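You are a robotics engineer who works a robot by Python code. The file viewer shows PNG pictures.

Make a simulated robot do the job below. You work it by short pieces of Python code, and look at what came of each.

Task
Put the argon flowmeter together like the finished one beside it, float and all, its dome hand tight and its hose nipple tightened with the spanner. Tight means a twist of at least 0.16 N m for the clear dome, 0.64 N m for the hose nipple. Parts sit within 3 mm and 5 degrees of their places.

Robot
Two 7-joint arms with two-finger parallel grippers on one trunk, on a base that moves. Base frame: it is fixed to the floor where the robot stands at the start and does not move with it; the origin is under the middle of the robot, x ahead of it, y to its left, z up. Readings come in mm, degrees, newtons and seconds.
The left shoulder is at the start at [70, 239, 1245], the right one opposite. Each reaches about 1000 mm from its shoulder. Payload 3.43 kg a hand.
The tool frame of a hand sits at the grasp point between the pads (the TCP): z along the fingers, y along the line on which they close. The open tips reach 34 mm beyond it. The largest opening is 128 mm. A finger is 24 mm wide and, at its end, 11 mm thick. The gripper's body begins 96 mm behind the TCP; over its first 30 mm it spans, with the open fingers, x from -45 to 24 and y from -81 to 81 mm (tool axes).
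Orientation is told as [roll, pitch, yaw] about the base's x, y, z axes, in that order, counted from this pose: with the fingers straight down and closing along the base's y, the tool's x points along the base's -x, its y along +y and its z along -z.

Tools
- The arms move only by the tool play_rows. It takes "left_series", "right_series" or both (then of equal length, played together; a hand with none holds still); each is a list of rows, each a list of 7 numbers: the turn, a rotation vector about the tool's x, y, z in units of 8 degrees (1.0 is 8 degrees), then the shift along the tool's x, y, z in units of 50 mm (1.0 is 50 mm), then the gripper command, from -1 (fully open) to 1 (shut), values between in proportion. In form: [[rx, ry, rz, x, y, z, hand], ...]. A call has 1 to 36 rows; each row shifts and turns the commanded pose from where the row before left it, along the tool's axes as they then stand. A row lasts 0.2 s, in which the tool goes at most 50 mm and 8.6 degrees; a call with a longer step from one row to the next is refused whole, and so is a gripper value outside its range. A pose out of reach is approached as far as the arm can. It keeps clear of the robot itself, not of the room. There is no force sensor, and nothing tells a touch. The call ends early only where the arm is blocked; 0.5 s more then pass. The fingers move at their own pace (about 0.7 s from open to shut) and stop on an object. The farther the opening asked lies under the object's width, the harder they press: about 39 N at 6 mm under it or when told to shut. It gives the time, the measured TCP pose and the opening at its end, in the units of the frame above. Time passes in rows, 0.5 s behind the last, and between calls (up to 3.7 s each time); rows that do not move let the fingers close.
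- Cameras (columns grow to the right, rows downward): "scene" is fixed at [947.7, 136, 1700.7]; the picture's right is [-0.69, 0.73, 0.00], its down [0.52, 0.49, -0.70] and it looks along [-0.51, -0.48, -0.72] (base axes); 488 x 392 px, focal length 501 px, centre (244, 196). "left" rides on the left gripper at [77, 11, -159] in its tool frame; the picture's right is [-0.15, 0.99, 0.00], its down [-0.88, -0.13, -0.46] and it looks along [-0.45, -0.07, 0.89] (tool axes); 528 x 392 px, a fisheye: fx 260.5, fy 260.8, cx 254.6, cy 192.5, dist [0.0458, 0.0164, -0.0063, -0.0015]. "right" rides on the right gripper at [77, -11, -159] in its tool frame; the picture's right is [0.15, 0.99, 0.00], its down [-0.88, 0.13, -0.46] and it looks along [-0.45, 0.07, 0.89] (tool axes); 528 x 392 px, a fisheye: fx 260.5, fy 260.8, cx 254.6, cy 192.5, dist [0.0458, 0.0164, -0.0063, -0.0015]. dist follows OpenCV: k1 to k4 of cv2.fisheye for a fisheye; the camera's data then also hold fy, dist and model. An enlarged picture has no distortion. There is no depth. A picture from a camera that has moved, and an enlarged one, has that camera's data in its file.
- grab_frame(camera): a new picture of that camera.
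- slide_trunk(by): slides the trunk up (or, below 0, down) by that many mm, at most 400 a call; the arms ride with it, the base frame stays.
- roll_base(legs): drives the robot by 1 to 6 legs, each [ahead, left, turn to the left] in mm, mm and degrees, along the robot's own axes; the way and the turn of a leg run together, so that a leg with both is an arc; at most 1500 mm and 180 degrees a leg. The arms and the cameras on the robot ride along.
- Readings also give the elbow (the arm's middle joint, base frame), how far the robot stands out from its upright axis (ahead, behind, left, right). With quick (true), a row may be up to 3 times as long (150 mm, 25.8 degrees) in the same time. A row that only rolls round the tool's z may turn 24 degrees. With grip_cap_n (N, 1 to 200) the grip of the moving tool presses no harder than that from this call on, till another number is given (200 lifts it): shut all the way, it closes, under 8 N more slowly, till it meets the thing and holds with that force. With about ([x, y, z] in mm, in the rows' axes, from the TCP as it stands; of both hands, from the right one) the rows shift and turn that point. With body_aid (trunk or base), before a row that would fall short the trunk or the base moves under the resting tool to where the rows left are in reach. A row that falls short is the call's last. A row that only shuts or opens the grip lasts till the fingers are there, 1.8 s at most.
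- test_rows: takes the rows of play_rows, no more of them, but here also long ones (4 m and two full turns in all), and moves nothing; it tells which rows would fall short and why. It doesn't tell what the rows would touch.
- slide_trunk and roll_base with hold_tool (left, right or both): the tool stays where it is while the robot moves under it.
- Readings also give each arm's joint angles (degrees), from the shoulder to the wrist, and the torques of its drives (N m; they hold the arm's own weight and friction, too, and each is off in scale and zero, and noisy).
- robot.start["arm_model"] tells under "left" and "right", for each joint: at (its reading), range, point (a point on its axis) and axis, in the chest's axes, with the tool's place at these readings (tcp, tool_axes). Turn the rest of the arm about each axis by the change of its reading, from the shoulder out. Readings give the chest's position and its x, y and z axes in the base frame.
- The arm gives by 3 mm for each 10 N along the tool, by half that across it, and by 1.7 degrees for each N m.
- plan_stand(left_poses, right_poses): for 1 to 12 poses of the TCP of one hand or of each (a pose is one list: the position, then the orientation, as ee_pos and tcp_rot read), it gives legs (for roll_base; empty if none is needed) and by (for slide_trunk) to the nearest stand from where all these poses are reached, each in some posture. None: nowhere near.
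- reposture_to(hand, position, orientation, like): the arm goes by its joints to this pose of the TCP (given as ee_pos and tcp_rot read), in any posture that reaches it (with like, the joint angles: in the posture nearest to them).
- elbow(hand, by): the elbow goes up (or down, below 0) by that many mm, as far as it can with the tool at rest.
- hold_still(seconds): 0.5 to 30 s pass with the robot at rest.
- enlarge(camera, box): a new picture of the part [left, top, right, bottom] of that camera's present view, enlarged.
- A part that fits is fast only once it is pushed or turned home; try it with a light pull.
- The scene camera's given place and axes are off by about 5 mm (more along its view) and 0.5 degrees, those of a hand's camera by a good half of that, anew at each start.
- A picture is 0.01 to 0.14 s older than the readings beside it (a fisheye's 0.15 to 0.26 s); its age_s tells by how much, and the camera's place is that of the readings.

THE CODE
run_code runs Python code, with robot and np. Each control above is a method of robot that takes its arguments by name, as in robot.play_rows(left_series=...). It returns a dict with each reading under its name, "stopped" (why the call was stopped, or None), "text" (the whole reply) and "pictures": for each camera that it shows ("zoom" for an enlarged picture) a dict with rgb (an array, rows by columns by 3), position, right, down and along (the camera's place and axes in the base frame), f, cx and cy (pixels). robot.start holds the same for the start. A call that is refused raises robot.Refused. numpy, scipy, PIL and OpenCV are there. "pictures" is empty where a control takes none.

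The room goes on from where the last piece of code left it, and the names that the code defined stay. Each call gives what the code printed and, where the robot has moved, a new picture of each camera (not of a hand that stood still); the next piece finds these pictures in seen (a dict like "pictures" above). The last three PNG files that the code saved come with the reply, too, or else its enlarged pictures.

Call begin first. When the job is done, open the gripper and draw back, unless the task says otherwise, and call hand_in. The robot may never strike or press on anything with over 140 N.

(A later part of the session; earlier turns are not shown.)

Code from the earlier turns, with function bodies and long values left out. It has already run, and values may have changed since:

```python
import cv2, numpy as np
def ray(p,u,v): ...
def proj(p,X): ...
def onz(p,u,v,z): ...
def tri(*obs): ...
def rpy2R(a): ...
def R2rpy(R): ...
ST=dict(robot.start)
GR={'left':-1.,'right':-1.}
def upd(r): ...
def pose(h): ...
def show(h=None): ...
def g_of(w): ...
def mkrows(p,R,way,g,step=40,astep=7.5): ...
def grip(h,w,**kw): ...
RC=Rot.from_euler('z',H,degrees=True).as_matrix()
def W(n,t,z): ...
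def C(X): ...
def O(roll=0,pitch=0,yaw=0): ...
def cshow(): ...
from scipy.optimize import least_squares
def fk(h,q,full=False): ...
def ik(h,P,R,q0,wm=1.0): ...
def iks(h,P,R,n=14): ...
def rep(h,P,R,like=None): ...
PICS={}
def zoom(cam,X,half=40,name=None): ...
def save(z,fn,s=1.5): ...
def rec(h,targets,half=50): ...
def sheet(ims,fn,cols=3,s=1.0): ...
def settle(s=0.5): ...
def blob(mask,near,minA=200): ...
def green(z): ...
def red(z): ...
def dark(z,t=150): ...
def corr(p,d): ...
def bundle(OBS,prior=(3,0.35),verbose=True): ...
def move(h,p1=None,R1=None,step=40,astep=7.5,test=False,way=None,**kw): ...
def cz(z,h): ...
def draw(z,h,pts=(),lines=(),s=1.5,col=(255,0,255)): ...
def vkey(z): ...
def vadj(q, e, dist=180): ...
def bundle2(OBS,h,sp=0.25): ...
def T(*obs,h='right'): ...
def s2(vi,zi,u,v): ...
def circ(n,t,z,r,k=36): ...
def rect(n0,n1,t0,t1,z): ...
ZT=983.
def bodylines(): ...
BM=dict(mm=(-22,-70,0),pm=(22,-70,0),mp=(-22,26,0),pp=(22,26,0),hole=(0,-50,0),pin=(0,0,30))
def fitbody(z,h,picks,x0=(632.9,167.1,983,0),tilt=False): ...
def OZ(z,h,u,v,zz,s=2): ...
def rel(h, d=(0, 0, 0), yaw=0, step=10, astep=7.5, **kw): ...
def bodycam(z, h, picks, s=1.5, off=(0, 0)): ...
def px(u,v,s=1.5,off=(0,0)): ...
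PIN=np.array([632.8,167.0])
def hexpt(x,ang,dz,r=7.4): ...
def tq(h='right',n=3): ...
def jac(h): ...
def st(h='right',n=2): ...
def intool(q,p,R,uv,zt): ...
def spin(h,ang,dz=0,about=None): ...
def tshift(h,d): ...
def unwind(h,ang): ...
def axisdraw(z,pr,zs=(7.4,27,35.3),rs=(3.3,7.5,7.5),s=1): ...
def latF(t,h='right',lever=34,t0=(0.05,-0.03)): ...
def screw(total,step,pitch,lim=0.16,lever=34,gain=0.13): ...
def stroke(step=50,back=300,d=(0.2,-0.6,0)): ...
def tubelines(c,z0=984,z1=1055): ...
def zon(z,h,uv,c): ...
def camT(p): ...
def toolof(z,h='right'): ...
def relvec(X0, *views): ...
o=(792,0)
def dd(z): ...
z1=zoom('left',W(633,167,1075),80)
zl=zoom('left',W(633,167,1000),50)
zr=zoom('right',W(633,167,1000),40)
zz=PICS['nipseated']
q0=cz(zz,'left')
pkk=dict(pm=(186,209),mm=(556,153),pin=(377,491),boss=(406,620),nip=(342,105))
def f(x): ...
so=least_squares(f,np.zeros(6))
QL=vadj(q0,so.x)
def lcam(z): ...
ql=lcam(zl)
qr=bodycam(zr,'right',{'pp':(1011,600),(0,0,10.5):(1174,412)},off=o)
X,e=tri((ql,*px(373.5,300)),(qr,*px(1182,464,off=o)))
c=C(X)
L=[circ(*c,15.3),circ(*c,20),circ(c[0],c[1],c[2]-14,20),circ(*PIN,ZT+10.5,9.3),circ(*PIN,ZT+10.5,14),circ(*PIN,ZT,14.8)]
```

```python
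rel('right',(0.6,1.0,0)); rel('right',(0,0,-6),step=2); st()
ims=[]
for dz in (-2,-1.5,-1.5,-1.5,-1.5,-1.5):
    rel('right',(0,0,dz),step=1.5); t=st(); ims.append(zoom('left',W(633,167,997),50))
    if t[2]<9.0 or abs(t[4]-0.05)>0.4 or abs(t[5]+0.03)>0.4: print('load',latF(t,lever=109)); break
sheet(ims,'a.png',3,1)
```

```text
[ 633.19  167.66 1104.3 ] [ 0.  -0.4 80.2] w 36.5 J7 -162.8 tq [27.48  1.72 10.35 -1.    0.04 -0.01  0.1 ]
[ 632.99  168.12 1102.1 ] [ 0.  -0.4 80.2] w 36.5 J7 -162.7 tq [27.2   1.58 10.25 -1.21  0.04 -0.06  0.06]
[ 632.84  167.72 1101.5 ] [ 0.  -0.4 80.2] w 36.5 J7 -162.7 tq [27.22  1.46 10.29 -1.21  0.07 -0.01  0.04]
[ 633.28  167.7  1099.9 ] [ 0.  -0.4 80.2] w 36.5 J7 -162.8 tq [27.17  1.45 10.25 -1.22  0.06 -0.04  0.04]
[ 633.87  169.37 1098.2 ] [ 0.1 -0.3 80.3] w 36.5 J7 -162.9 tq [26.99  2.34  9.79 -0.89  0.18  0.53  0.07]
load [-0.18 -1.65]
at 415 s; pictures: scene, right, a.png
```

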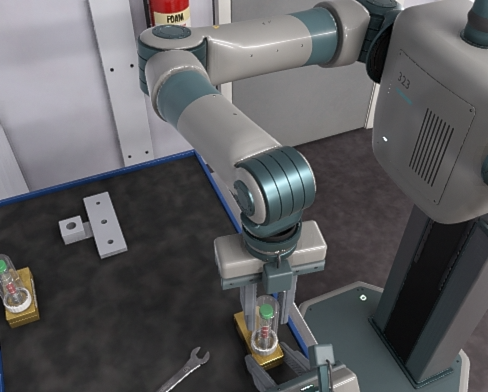

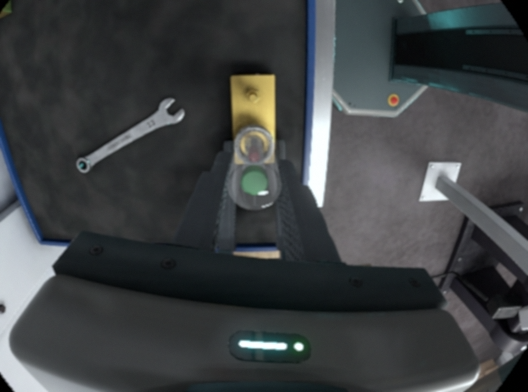

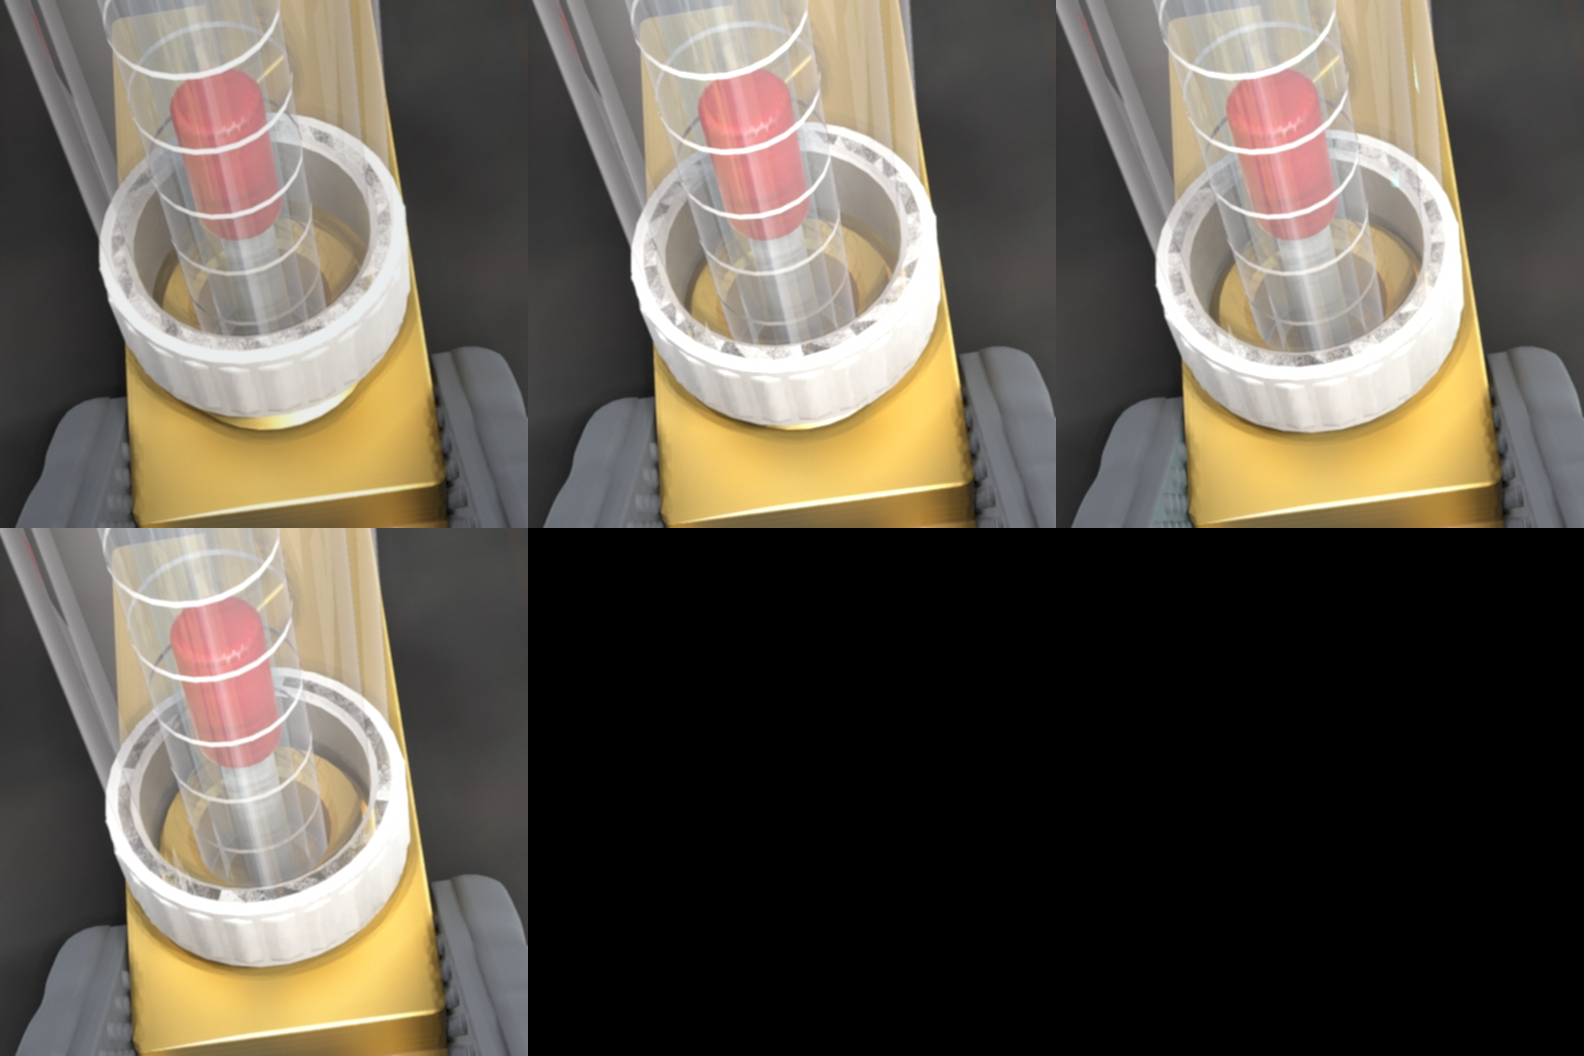

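```python
rel('right',(0,0.5,-1.0),grip_cap_n=8); t=st(); print(latF(t,lever=109))
def ringz(show=False):
    z=zoom('left',W(633,167,997),50); return z
ims=[ringz()]
DT=screw(320,40,1.5,lim=0.11,lever=109,gain=0.3)
ims.append(ringz()); sheet(ims,'a.png',2,1.5)
```

```text
[ 634.47  168.98 1096.7 ] [-0.  -0.2 80.2] w 36.9 J7 -162.8 tq [27.16  2.9   9.7  -0.96  0.04  0.56  0.1 ]
[ 0.25 -1.71]
40 [ 634.55  168.79 1096.5 ] yaw [-0.2 -0.2 40.3] J7 -123.0 t7 0.01 F [-1.69 -0.51] t1,3 26.4 10.27 w 36.9
80 [ 634.97  168.32 1097.1 ] yaw [-0.2  0.   0. ] J7 -83.4 t7 0.08 F [0.32 2.02] t1,3 27.37 10.71 w 36.9
120 [ 634.51  168.89 1097.2 ] yaw [ -0.1   0.1 -39.7] J7 -44.1 t7 0.1 F [1.66 1.14] t1,3 27.47 10.0 w 36.9
160 [ 634.16  168.19 1096.  ] yaw [  0.2   0.2 -79.8] J7 -4.3 t7 0.01 F [0.57 1.89] t1,3 27.06 10.85 w 36.9
200 [ 634.34  168.27 1095.9 ] yaw [  -0.3   -0.1 -119.7] J7 34.5 t7 0.12 F [1.98 0.14] t1,3 28.24 10.4 w 36.9
240 [ 633.53  167.37 1096.6 ] yaw [  -0.1    0.1 -159.6] J7 73.3 t7 0.06 F [ 0.89 -1.43] t1,3 27.36 9.37 w 36.9
280 [ 633.39  167.96 1096.4 ] yaw [ -0.3   0.1 160. ] J7 111.8 t7 0.12 F [ 0.53 -1.58] t1,3 27.51 8.77 w 36.9
320 [ 633.81  170.   1095.5 ] yaw [ -0.1   0.  120.4] J7 148.7 t7 0.03 F [-1.01 -1.06] t1,3 26.2 9.3 w 36.9
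at 436 s; pictures: scene, right, a.png
```

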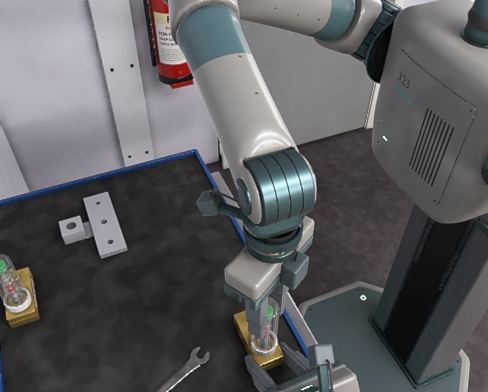

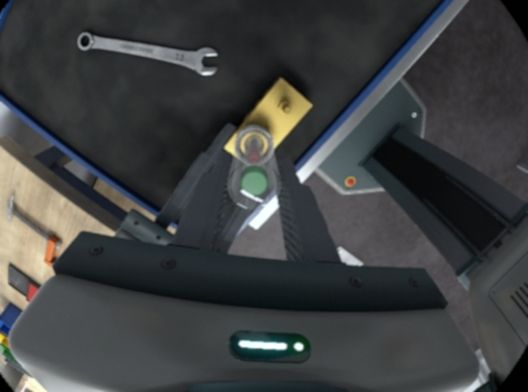

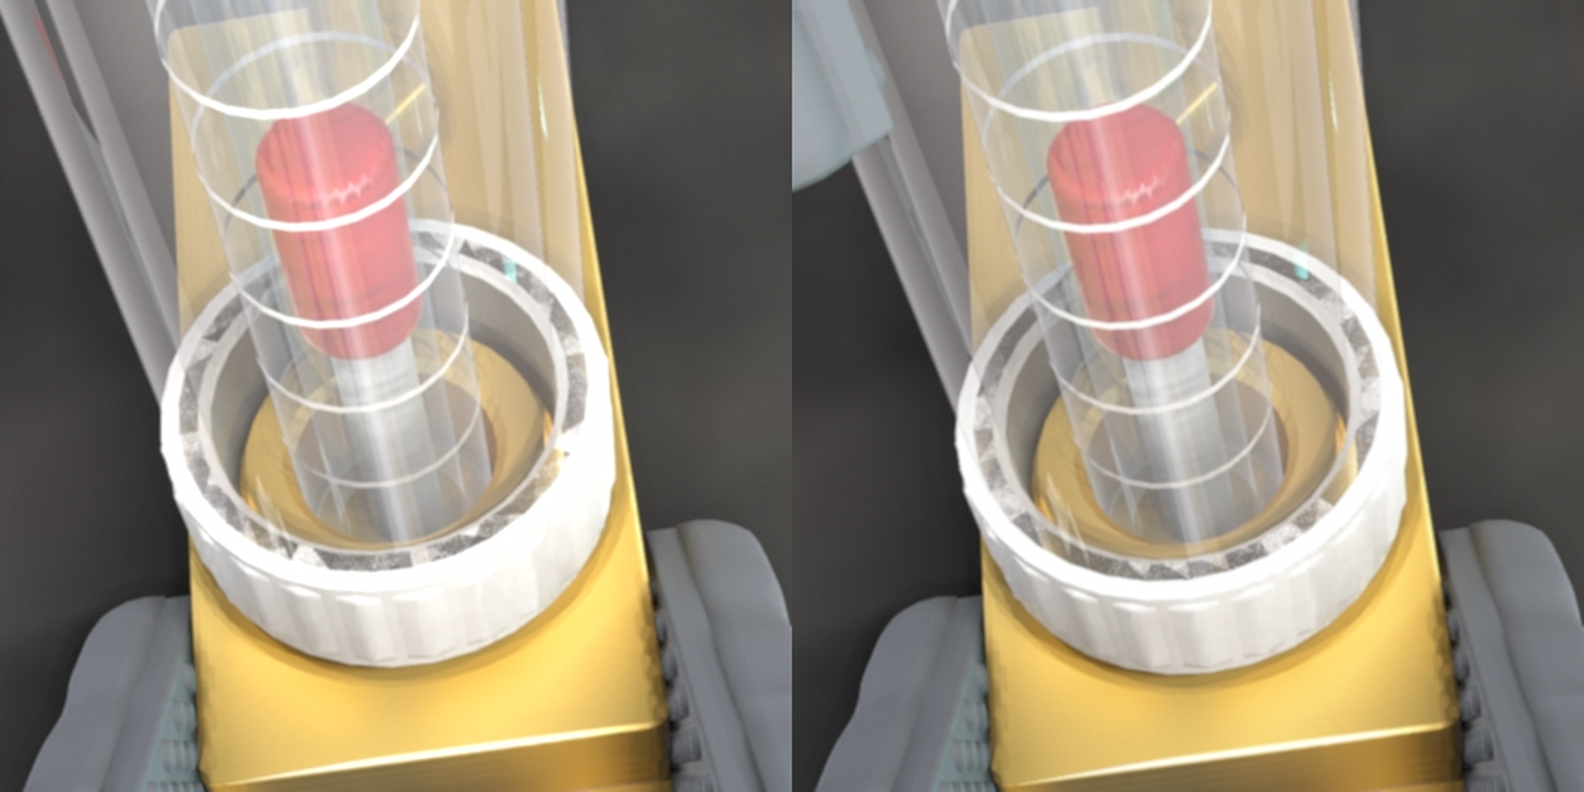

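```python
st(); ims=[]
rel('right',(0,0,1.5)); st(); ims.append(ringz())
rel('right',(0,0,-3.0),step=1.5); st(); ims.append(ringz())
rel('right',(0,0,1.2),step=1.5); st(); ims.append(ringz())
sheet(ims,'a.png',3,1)
```

```text
[ 633.85  169.91 1095.6 ] [ -0.1   0.1 120.4] w 36.9 J7 148.6 tq [26.3   6.01  9.45 -4.39  0.4   0.16  0.04]
[ 632.56  168.37 1095.3 ] [  0.    0.1 120.4] w 36.9 J7 148.6 tq [29.11  7.24 11.9  -5.6   0.23 -0.33  0.04]
[ 632.23  168.12 1095.2 ] [  0.    0.1 120.4] w 36.9 J7 148.6 tq [25.27  5.86  8.44 -4.01  0.29  0.04  0.06]
[ 632.44  167.88 1095.3 ] [  0.    0.  120.4] w 36.9 J7 148.5 tq [26.48  7.5   8.42 -4.9  -0.17  0.44  0.07]
at 442 s; pictures: scene, a.png
```

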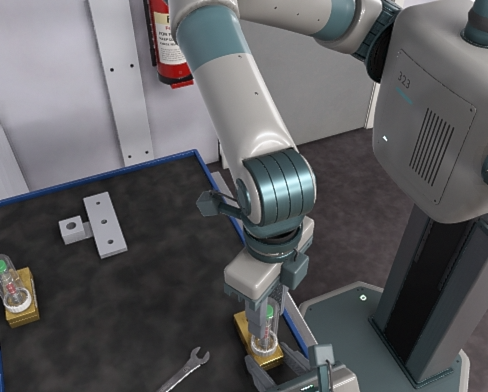

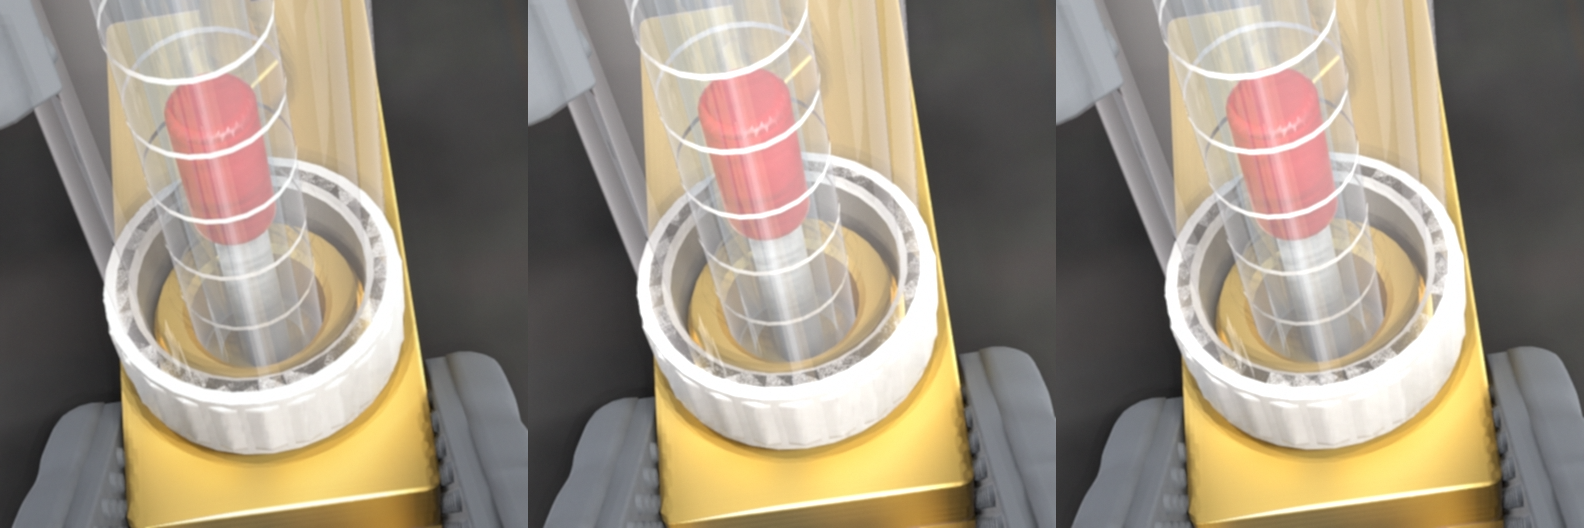

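```python
def dstroke(step=40,back=320,total=None):
    grip('right',50); unwind('right',back); settle()
    z=zoom('right',W(633,167,1060),55); p,R=toolof(z); c=C(p)
    im=draw(z,'right',lines=[circ(c[0],c[1],c[2]-4,18.5),circ(c[0],c[1],c[2]-96,20)],s=1)
    grip('right',0); t=st(); F=latF(t,lever=109); print(F)
    if np.linalg.norm(F)>1.2: rel('right',(*(-F*0.3).clip(-1,1),0))
    return screw(total or back,step,1.5,lim=0.11,lever=109,gain=0.3),im
a,im=dstroke(); DT+=a
sheet([im,ringz()],'a.png',2,1.5)
```

```text
right width 51.0
right width 36.2
[ 632.85  168.71 1096.  ] [-0.3 -0.2 80.3] w 36.2 J7 -162.3 tq [26.56 -0.32 10.45  0.18  1.07 -0.23  0.07]
[-3.02  0.18]
40 [ 633.49  168.99 1095.8 ] yaw [-0.2  0.  40.3] J7 -122.9 t7 0.05 F [-1.54  0.82] t1,3 26.45 10.64 w 36.2
80 [ 633.42  166.89 1096.8 ] yaw [-0.1 -0.1  0.1] J7 -83.0 t7 0.07 F [-0.03 -0.97] t1,3 28.16 11.13 w 36.3
120 [ 634.09  166.85 1096.8 ] yaw [ -0.1   0.2 -39.9] J7 -44.0 t7 0.03 F [1.57 0.08] t1,3 28.39 10.88 w 36.3
160 [ 633.43  167.11 1096.8 ] yaw [  0.   -0.2 -79.7] J7 -4.5 t7 0.05 F [-0.19  0.77] t1,3 28.38 11.44 w 36.3
200 [ 633.26  167.25 1097.1 ] yaw [   0.    -0.1 -119.9] J7 34.7 t7 0.04 F [-0.79 -0.04] t1,3 27.32 11.23 w 36.1
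240 [ 632.94  167.23 1097.1 ] yaw [   0.     0.  -159.9] J7 73.5 t7 0.03 F [-1.12 -0.45] t1,3 27.2 10.86 w 36.1
280 [ 633.03  168.03 1097.3 ] yaw [  0.   -0.2 160.2] J7 111.6 t7 0.08 F [-1.3   0.31] t1,3 27.39 10.65 w 35.8
320 [ 633.07  167.94 1097.1 ] yaw [  0.    0.  120.2] J7 149.1 t7 0.04 F [-1.18 -0.62] t1,3 26.22 9.5 w 35.8
at 468 s; pictures: scene, a.png
```

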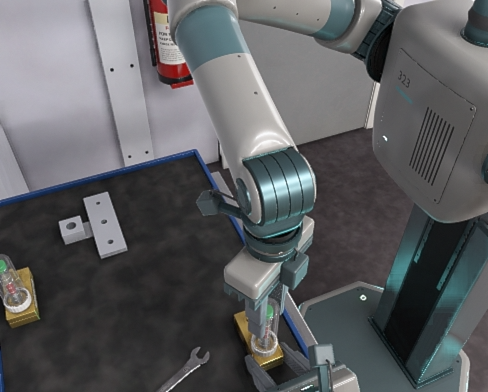

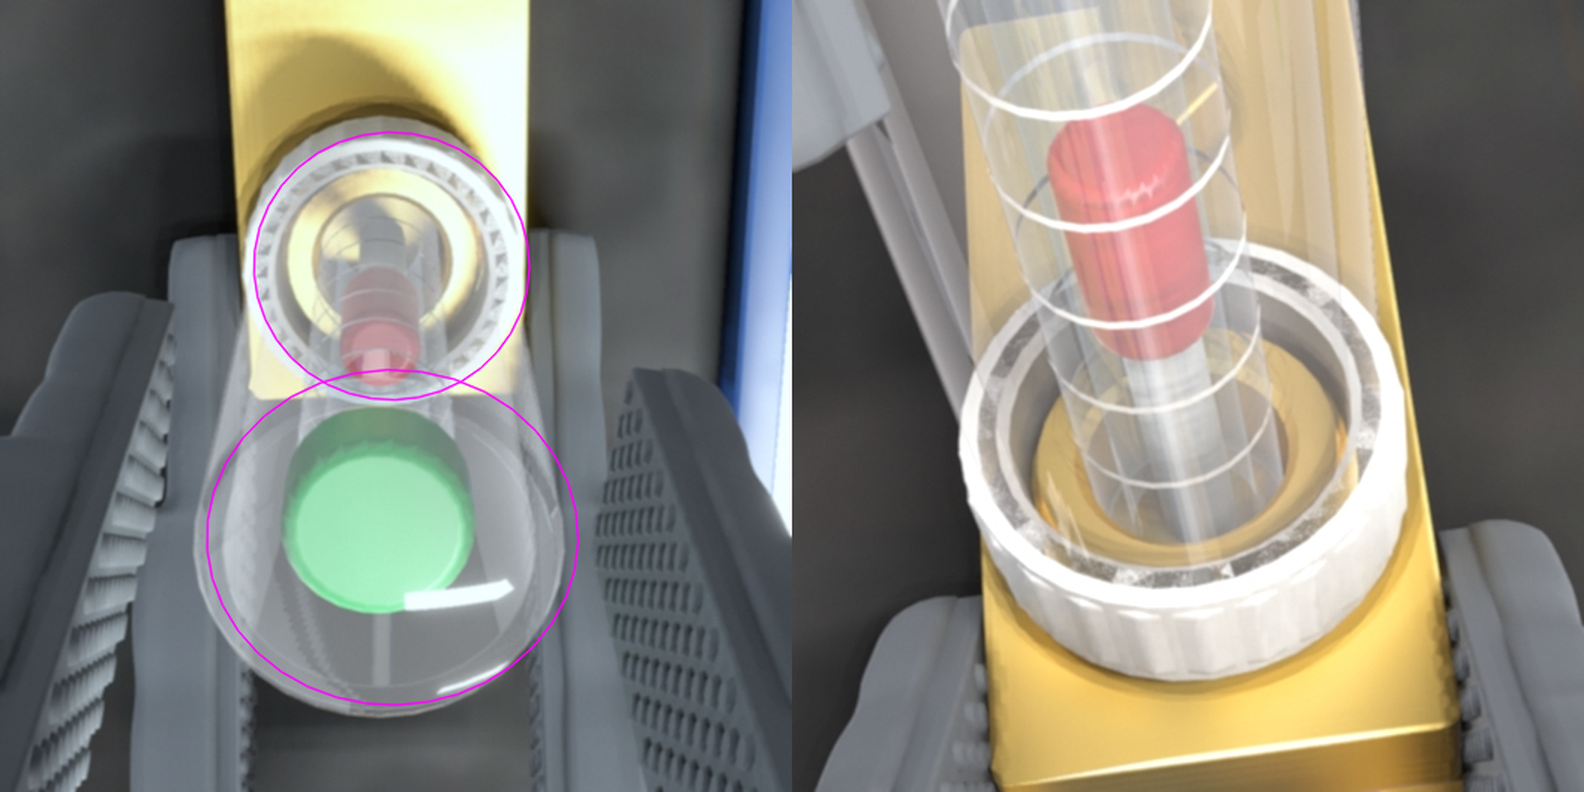

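```python
def dstroke(step=40,back=320,total=None,d=(0.9,0.2,-0.8)):
    grip('right',50); unwind('right',back); rel('right',d); settle()
    z=zoom('right',W(633,167,1060),55); p,R=toolof(z); c=C(p)
    im=draw(z,'right',lines=[circ(c[0],c[1],c[2]-4,18.5),circ(c[0],c[1],c[2]-96,20)],s=1)
    grip('right',0,grip_cap_n=8); t=st(); F=latF(t,lever=109); print(F)
    if np.linalg.norm(F)>1.2: rel('right',(*(-F*0.3).clip(-1,1),0))
    return screw(total or back,step,1.5,lim=0.11,lever=109,gain=0.3),im
a,im=dstroke(20); DT+=a
sheet([im,ringz()],'a.png',2,1.5); print(DT)
```

```text
right width 50.0
right width 36.7
[ 633.58  168.27 1096.  ] [ 0.   0.  80.1] w 36.7 J7 -162.7 tq [27.64  2.52  9.64 -1.41 -0.17  0.54  0.07]
[ 0.86 -1.55]
20 [ 633.31  168.15 1095.9 ] yaw [-0.1 -0.1 60.1] J7 -142.6 t7 0.03 F [-0.96 -0.54] t1,3 26.86 10.02 w 36.7
40 [ 633.73  168.44 1095.9 ] yaw [-0.   0.1 40.4] J7 -123.1 t7 0.06 F [-0.25  1.28] t1,3 26.75 10.7 w 36.7
60 [ 633.86  168.38 1095.8 ] yaw [-0.1  0.1 19.9] J7 -102.9 t7 0.04 F [-0.7   1.11] t1,3 26.82 10.72 w 36.7
80 [ 633.77  168.34 1095.7 ] yaw [-0.  -0.2  0.1] J7 -83.0 t7 0.02 F [-0.6   1.53] t1,3 26.87 10.77 w 36.7
100 [ 633.85  168.16 1095.6 ] yaw [ -0.1  -0.2 -19.6] J7 -63.5 t7 0.04 F [-0.43  1.17] t1,3 26.93 10.79 w 36.7
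120 [ 634.06  167.93 1095.5 ] yaw [  0.   -0.1 -40.1] J7 -43.7 t7 0.03 F [1.11 0.76] t1,3 27.04 10.41 w 36.7
140 [ 634.37  167.95 1095.6 ] yaw [  0.2   0.  -60.1] J7 -23.7 t7 0.04 F [0.53 2.04] t1,3 27.59 11.0 w 36.7
160 [ 634.31  167.6  1095.5 ] yaw [  0.   -0.1 -79.8] J7 -4.4 t7 0.08 F [ 0.94 -1.45] t1,3 26.67 9.28 w 36.7
180 [ 632.16  166.78 1095.9 ] yaw [  0.1   0.  -99.9] J7 15.6 t7 0.07 F [-0.46  0.19] t1,3 26.58 10.32 w 36.7
200 [ 632.66  166.88 1095.9 ] yaw [  -0.1    0.  -120.1] J7 35.1 t7 0.1 F [1.9  1.01] t1,3 27.62 10.0 w 36.7
220 [ 631.97  166.7  1095.8 ] yaw [   0.     0.1 -140. ] J7 54.9 t7 0.08 F [-1.16 -0.48] t1,3 29.03 12.11 w 36.7
240 [ 631.93  166.79 1095.7 ] yaw [   0.     0.2 -159.8] J7 74.1 t7 0.06 F [-1.   -0.92] t1,3 28.76 11.6 w 36.7
260 [ 631.89  166.88 1095.7 ] yaw [  0.    0.1 180. ] J7 93.5 t7 0.08 F [-0.89 -1.07] t1,3 28.45 11.45 w 36.7
280 [ 631.91  167.1  1095.6 ] yaw [ -0.1   0.1 160.1] J7 112.4 t7 0.11 F [-1.22 -0.95] t1,3 28.25 11.41 w 36.7
300 [ 633.83  168.7  1095.3 ] yaw [  0.    0.2 140. ] J7 131.4 t7 0.01 F [-1.35 -0.67] t1,3 28.05 11.14 w 36.7
320 [ 634.37  168.71 1095.4 ] yaw [  0.1  -0.2 120.3] J7 149.5 t7 0.08 F [ 0.98 -1.51] t1,3 28.47 9.57 w 36.7
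960
at 507 s; pictures: scene, a.png
```

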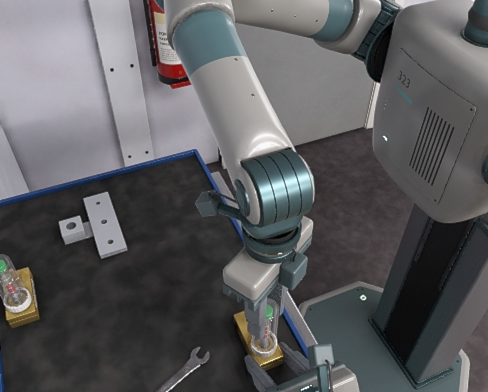

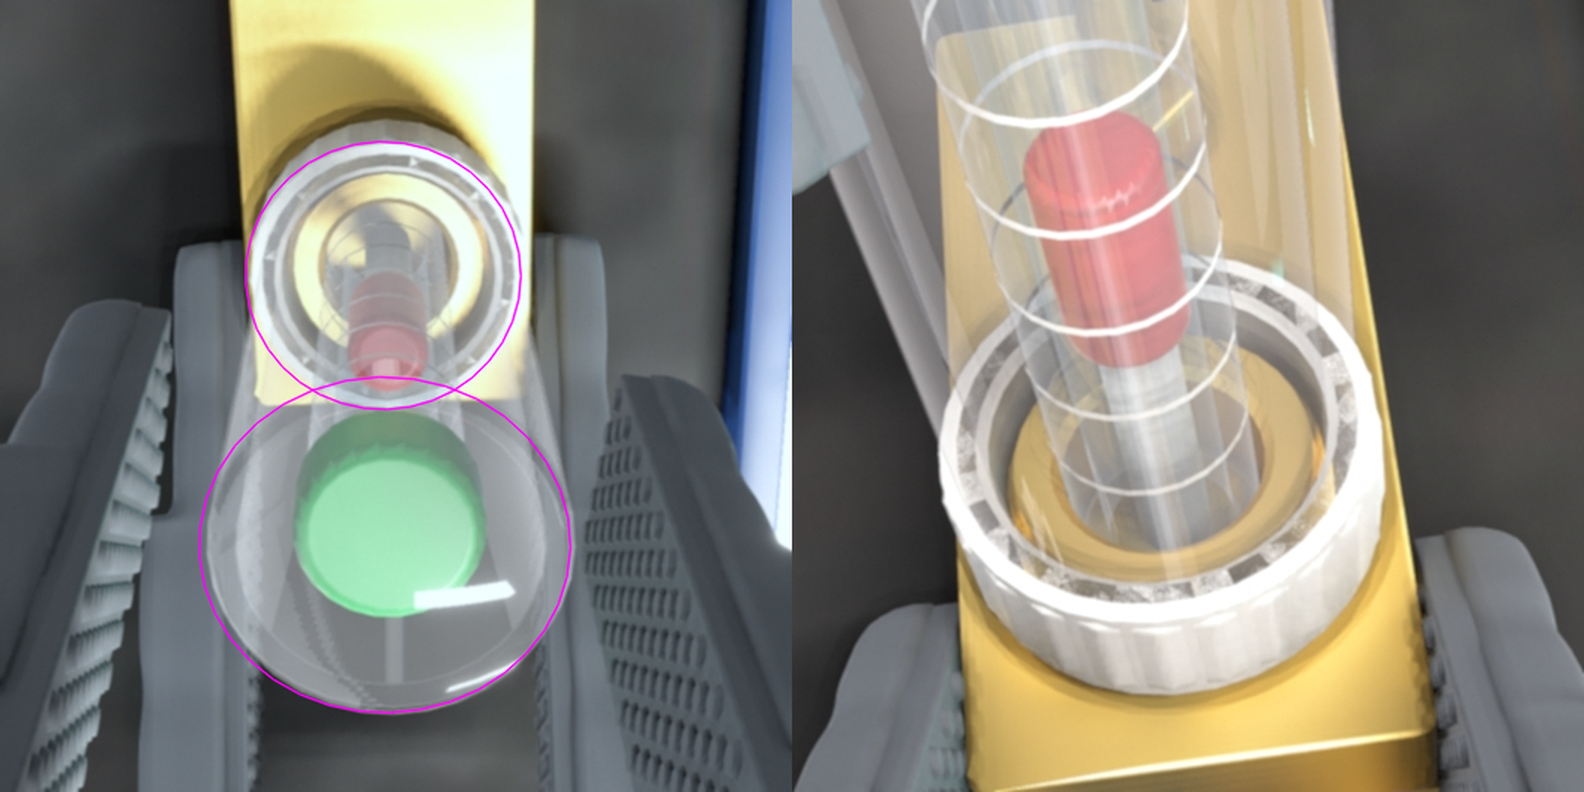

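```python
z=ringz(); im0=draw(lcam(z),None,lines=[circ(*PIN,997,15.5),circ(*PIN,997,20),circ(*PIN,983,20)],s=1)
a,im=dstroke(15,d=(0.3,0.4,-0.8)); DT+=a
z=ringz(); im1=draw(lcam(z),None,lines=[circ(*PIN,997,15.5),circ(*PIN,997,20),circ(*PIN,983,20)],s=1)
sheet([im0,im1],'a.png',2,1.5); print(DT)
```

```text
right width 50.6
right width 37.0
[ 633.73  168.44 1096.1 ] [-0.  -0.2 80.1] w 36.7 J7 -162.6 tq [27.01  2.25  9.84 -0.88  0.14  0.33  0.09]
[-0.13 -1.05]
15 [ 633.71  168.21 1096.  ] yaw [ 0.  -0.1 65.1] J7 -147.6 t7 0.07 F [-1.31 -0.76] t1,3 26.46 10.02 w 36.7
30 [ 634.19  168.64 1096.  ] yaw [-0.2  0.1 50.2] J7 -132.9 t7 0.03 F [-0.84  1.3 ] t1,3 27.2 10.62 w 36.7
45 [ 634.4  168.4 1095.9] yaw [-0.1  0.  35.1] J7 -117.8 t7 0.06 F [-0.64  0.91] t1,3 26.71 10.68 w 36.7
60 [ 634.12  168.28 1094.8 ] yaw [-0.2  0.  20. ] J7 -103.1 t7 0.07 F [-0.65  1.53] t1,3 27.23 10.71 w 36.7
75 [ 634.06  167.93 1094.7 ] yaw [-0.2 -0.1  5.1] J7 -88.1 t7 0.09 F [-1.    1.54] t1,3 26.77 10.87 w 36.3
90 [ 636.01  168.44 1094.7 ] yaw [  0.1   0.  -10.1] J7 -73.2 t7 0.12 F [ 0.59 -1.56] t1,3 28.29 10.59 w 36.3
105 [ 636.22  168.21 1094.6 ] yaw [ -0.1   0.1 -24.6] J7 -58.9 t7 0.16 F [0.75 1.6 ] t1,3 27.84 10.73 w 36.3
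120 [ 634.33  168.04 1096.1 ] yaw [ -0.1   0.1 -39.6] J7 -43.9 t7 0.11 F [0.47 1.28] t1,3 27.8 11.19 w 35.9
135 [ 634.23  167.78 1096.  ] yaw [ -0.1   0.  -54.8] J7 -28.9 t7 0.22 F [0.87 0.83] t1,3 27.41 10.06 w 36.9
torque up
1095
at 531 s; pictures: scene, right, a.png
```

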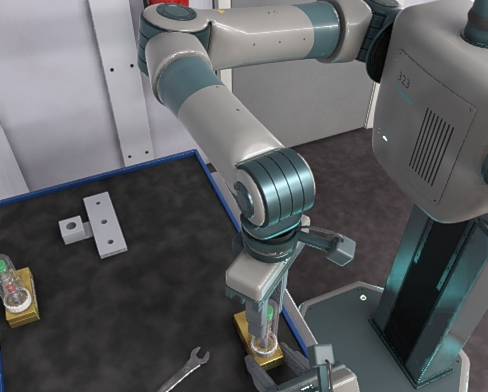

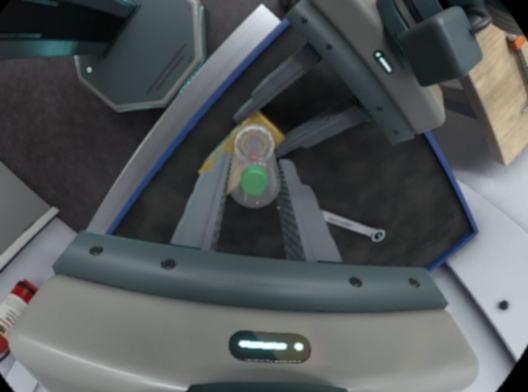

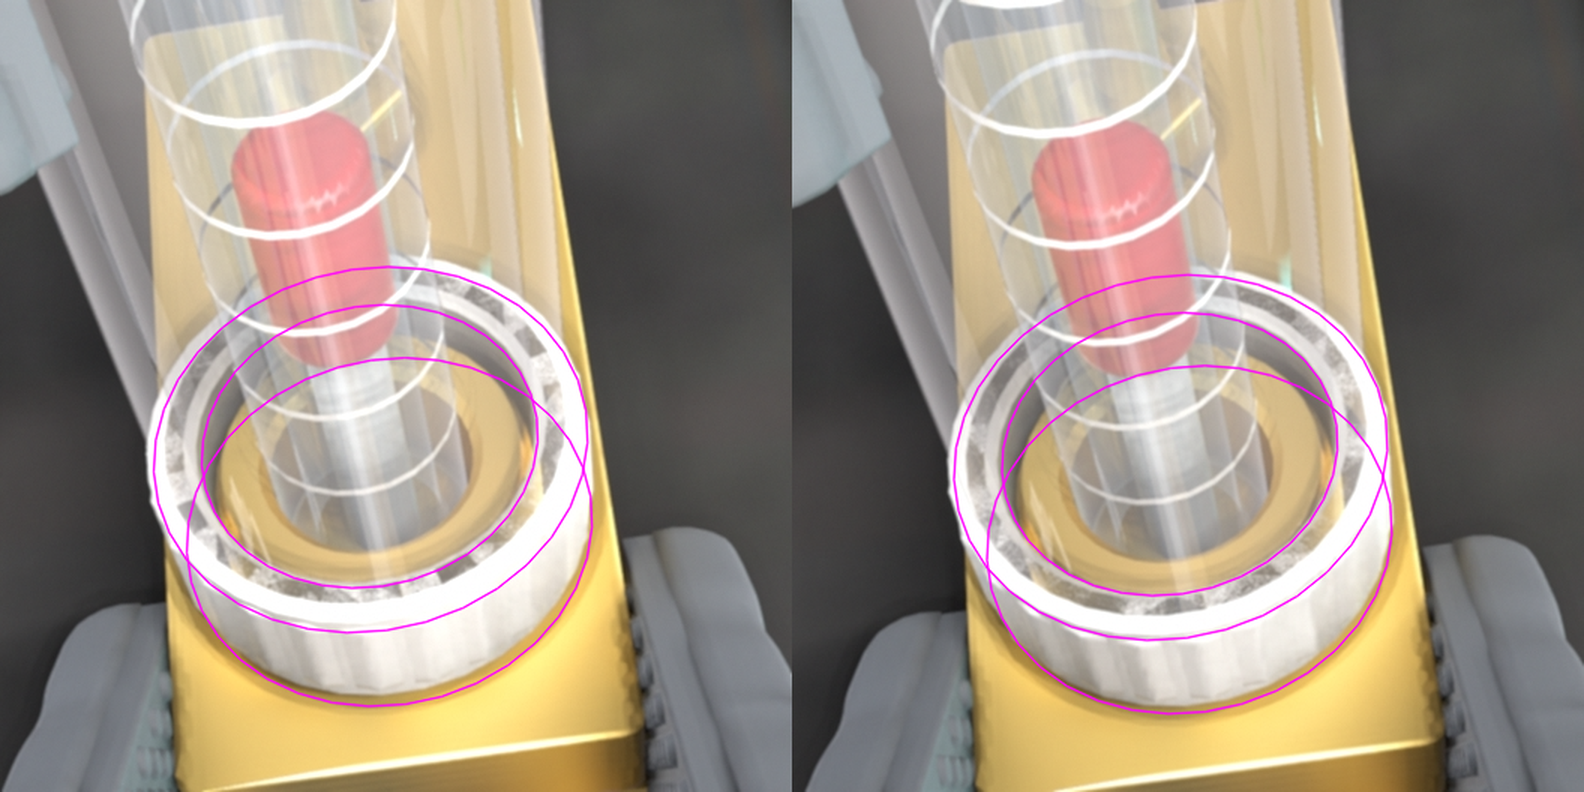

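```python
grip('right',0,grip_cap_n=18); t=st(n=4)
ims=[zoom('left',W(633,185,990),30)]
for i in range(12):
    spin('right',2.0,0); t=tq('right',4); print(i,R2rpy(RC.T@pose('right')[1]).round(1),ST['right_joint angles'][6],'t7',t[6].round(3),'w',ST['right_grip_width'],latF(t,lever=109))
    ims.append(zoom('left',W(633,185,990),30))
    if t[6]>0.33: break
sheet([i['rgb'][200:420] for i in ims],'a.png',2,1.3)
```

```text
right width 36.4
[ 633.78  167.81 1096.  ] [  0.    0.  -54.8] w 36.4 J7 -28.8 tq [26.91  1.9  10.71 -2.06 -0.16 -0.68  0.11]
0 [ -0.1   0.2 -56.5] -27.2 t7 0.235 w 36.4 [1.91 1.05]
1 [ -0.1   0.  -58.6] -25.1 t7 0.202 w 36.4 [0.33 1.39]
2 [ -0.2   0.3 -60.6] -23.2 t7 0.255 w 36.4 [1.41 0.98]
3 [ -0.1   0.  -62.7] -21.3 t7 0.235 w 36.4 [1.56 1.29]
4 [ -0.1   0.2 -64.6] -19.3 t7 0.3 w 36.4 [1.61 1.22]
5 [ -0.    0.1 -66.5] -17.4 t7 0.335 w 36.4 [0.73 1.54]
at 549 s; pictures: scene, right, a.png
```

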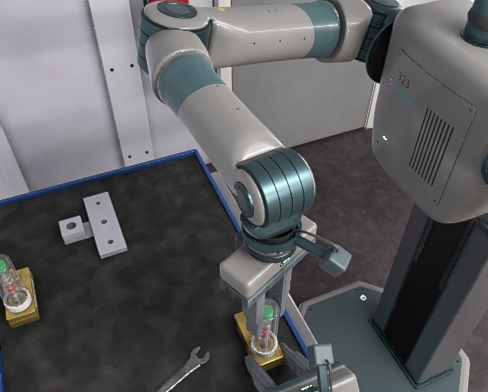

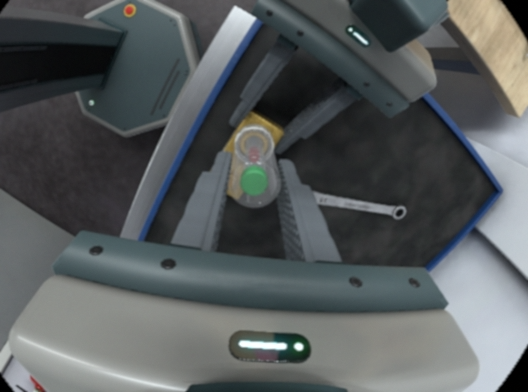

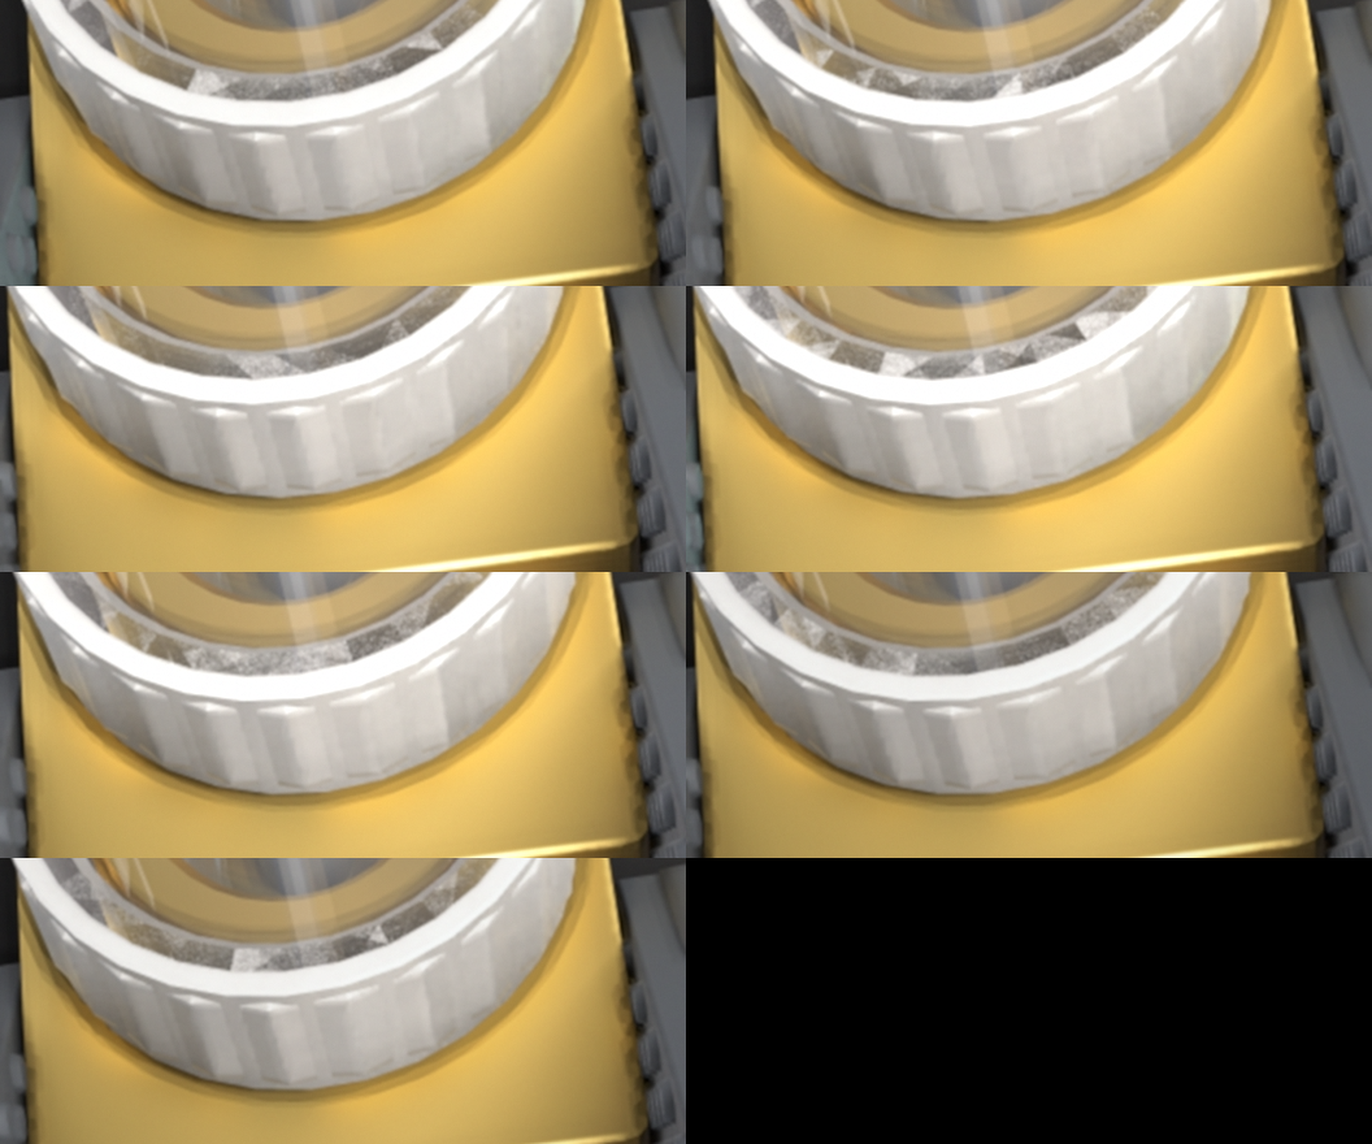

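```python
spin('right',2.0,0); t=tq('right',5); print('t7',t[6])
grip('right',52); t=tq('right',4); print('idle t7',t[6])
rel('right',(0,0,60),step=12); settle(); cshow()
zl=zoom('left',W(633,167,1045),95); PICS['domeon']=zl; save(zl,'a.png',2)
```

```text
t7 0.332
right width 52.5
idle t7 0.042499999999999996
left [633.96 203.4  990.7 ] [ 0.  51.7 89.9] w 44.1 q [76.6, 68.7, -90.7, 119.8, -57.9, 45.1, -59.5] el [ 400.71  626.58 1199.5 ]
right [ 635.14  168.94 1156.5 ] [  0.    0.2 -68.9] w 52.5 q [107.0, -4.6, -86.1, 88.8, -73.2, 92.6, -16.7] el [ 627.25 -173.13 1369.3 ]
at 558 s; pictures: scene, right, a.png
```

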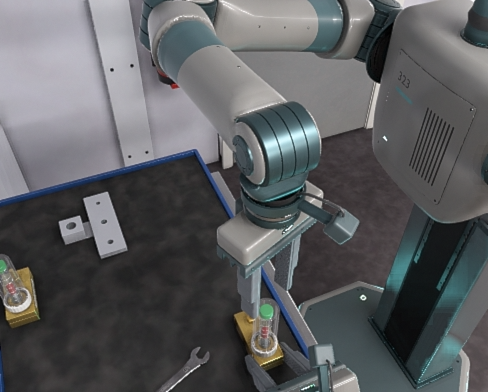

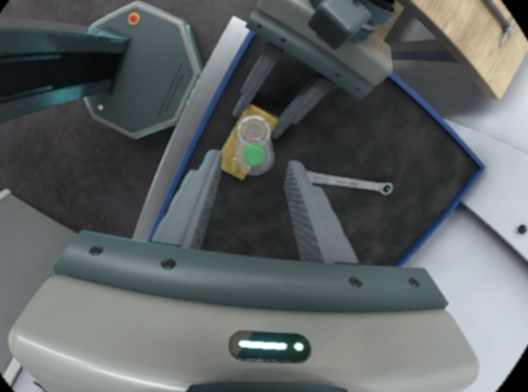

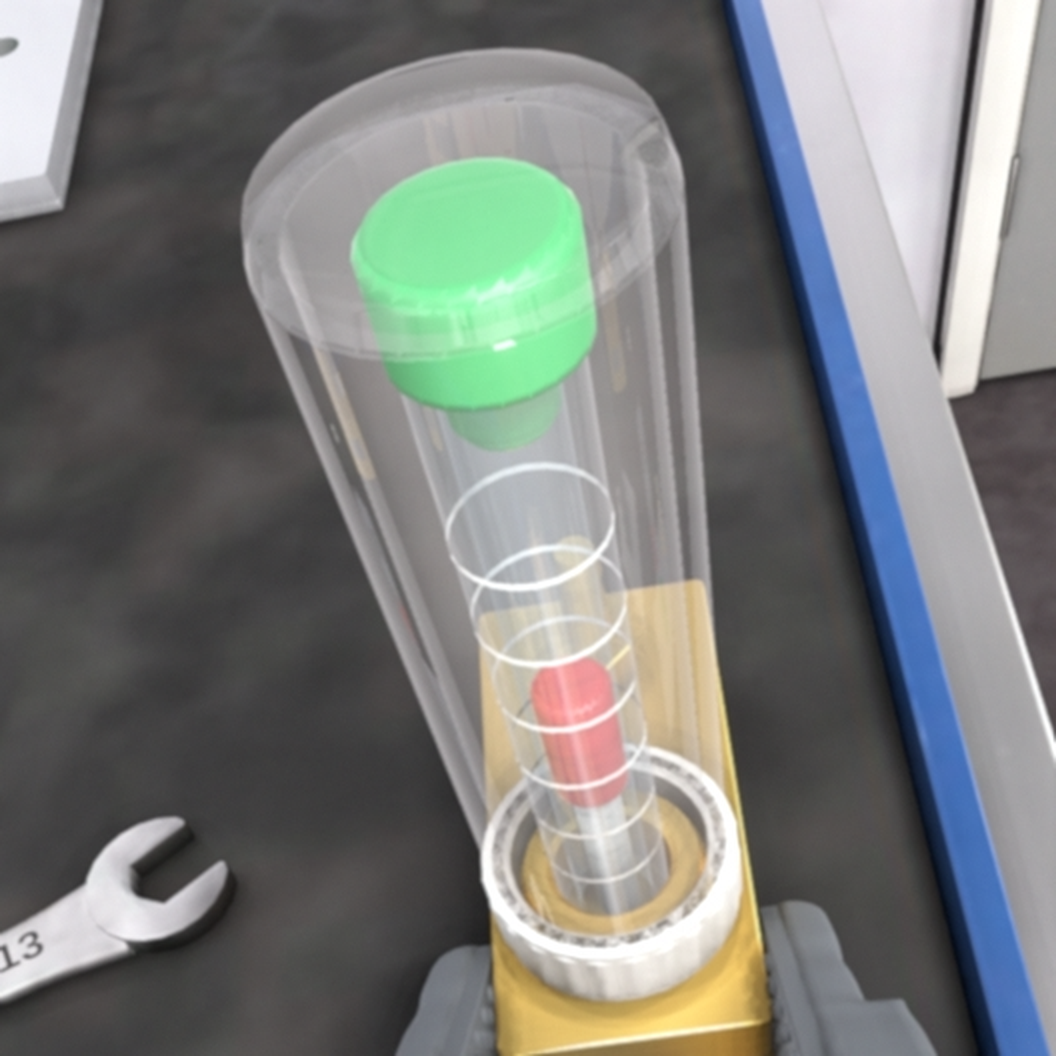

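```python
GR['right']=g_of(34)
move('right',way=[(W(680,160,1165),O(0,0,-30)),(W(818,158,1120),O(0,0,21)),(W(818,158,1035),O(0,0,21))],step=30); settle(); cshow()
zj=zoom('right',W(745,128,958),35); zh=zoom('right',W(815,157,958),100)
sheet([zj,zh],'a.png',2,1.5)
```

```text
left [633.91 203.27 990.7 ] [ 0.  51.7 89.9] w 44.1 q [76.6, 68.7, -90.7, 119.9, -57.9, 45.0, -59.5] el [ 400.71  626.58 1199.5 ]
right [ 817.87  156.6  1035.8 ] [-0.3 -0.2 20.9] w 33.8 q [92.6, -9.9, -89.1, 54.2, -88.7, 91.8, -136.8] el [ 634.97 -132.31 1261.9 ]
at 562 s; pictures: scene, right, a.png
```

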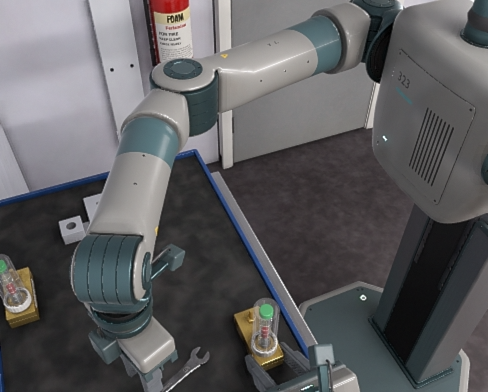

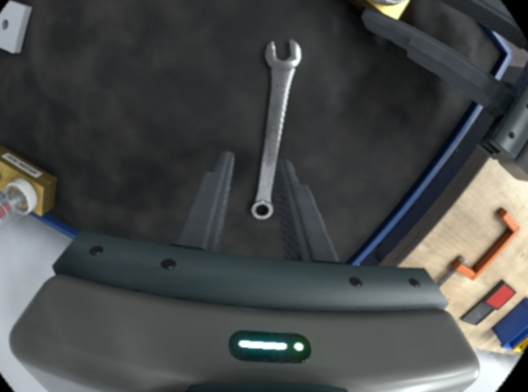

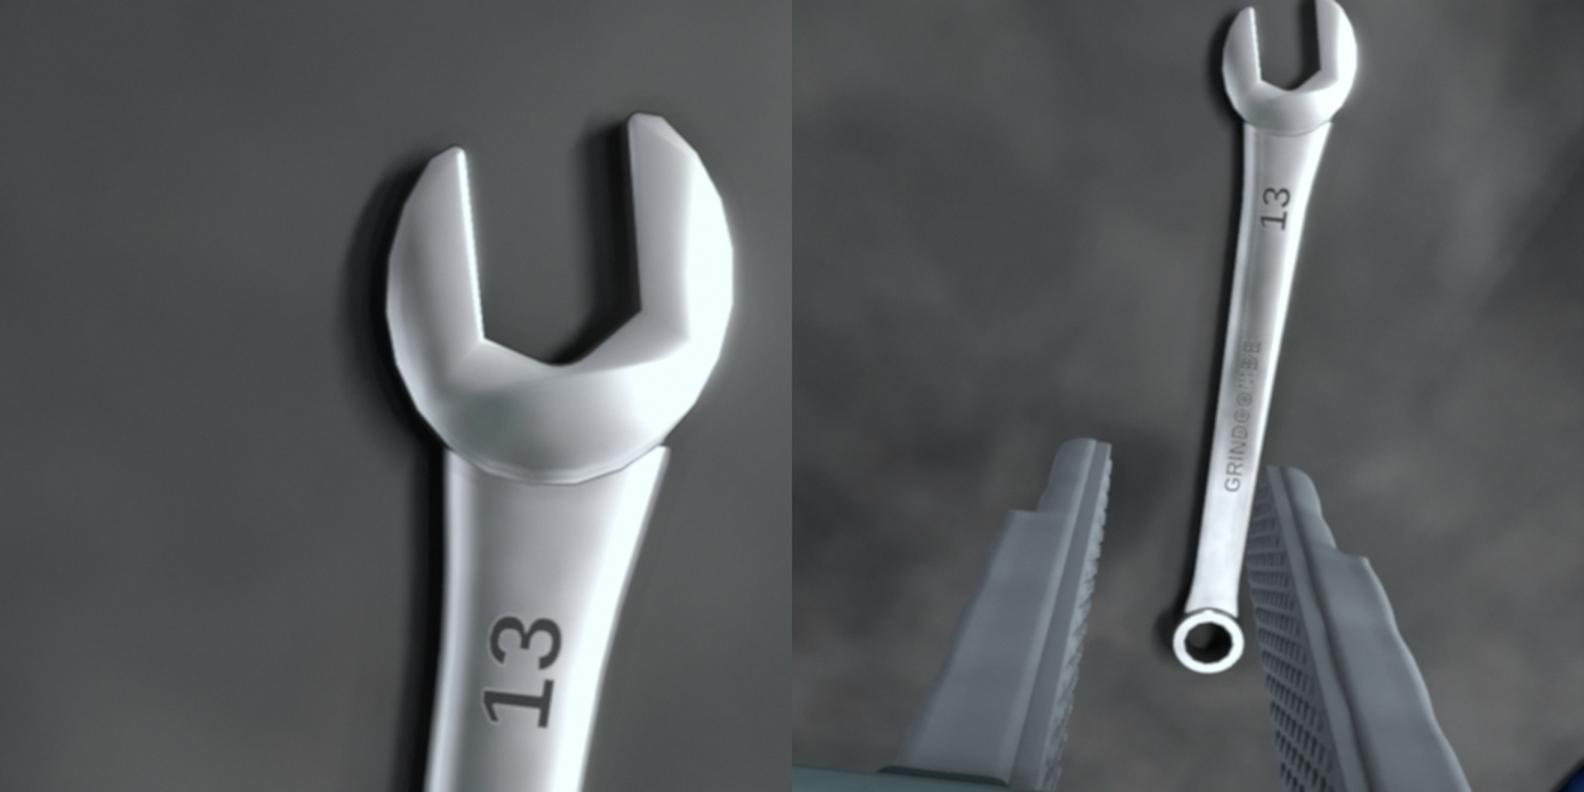

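```python
PICS['zj1']=zj; PICS['zh1']=zh
move('right',W(830,110,1030),O(0,-10,50)); settle(); cshow()
zj2=zoom('right',W(745,131,958),35); zh2=zoom('right',W(830,167,958),75)
sheet([zj2,zh2],'a.png',2,1.5)
```

```text
left [634.   203.31 990.7 ] [ 0.  51.7 89.9] w 44.1 q [76.5, 68.8, -90.7, 119.9, -57.9, 45.1, -59.6] el [ 399.85  626.31 1199.3 ]
right [ 830.13  110.14 1027.9 ] [ 0.3 -9.9 50. ] w 33.8 q [91.0, 2.7, -88.1, 71.8, -92.9, 82.5, -160.8] el [ 650.8  -228.31 1251.5 ]
at 564 s; pictures: scene, right, a.png
```

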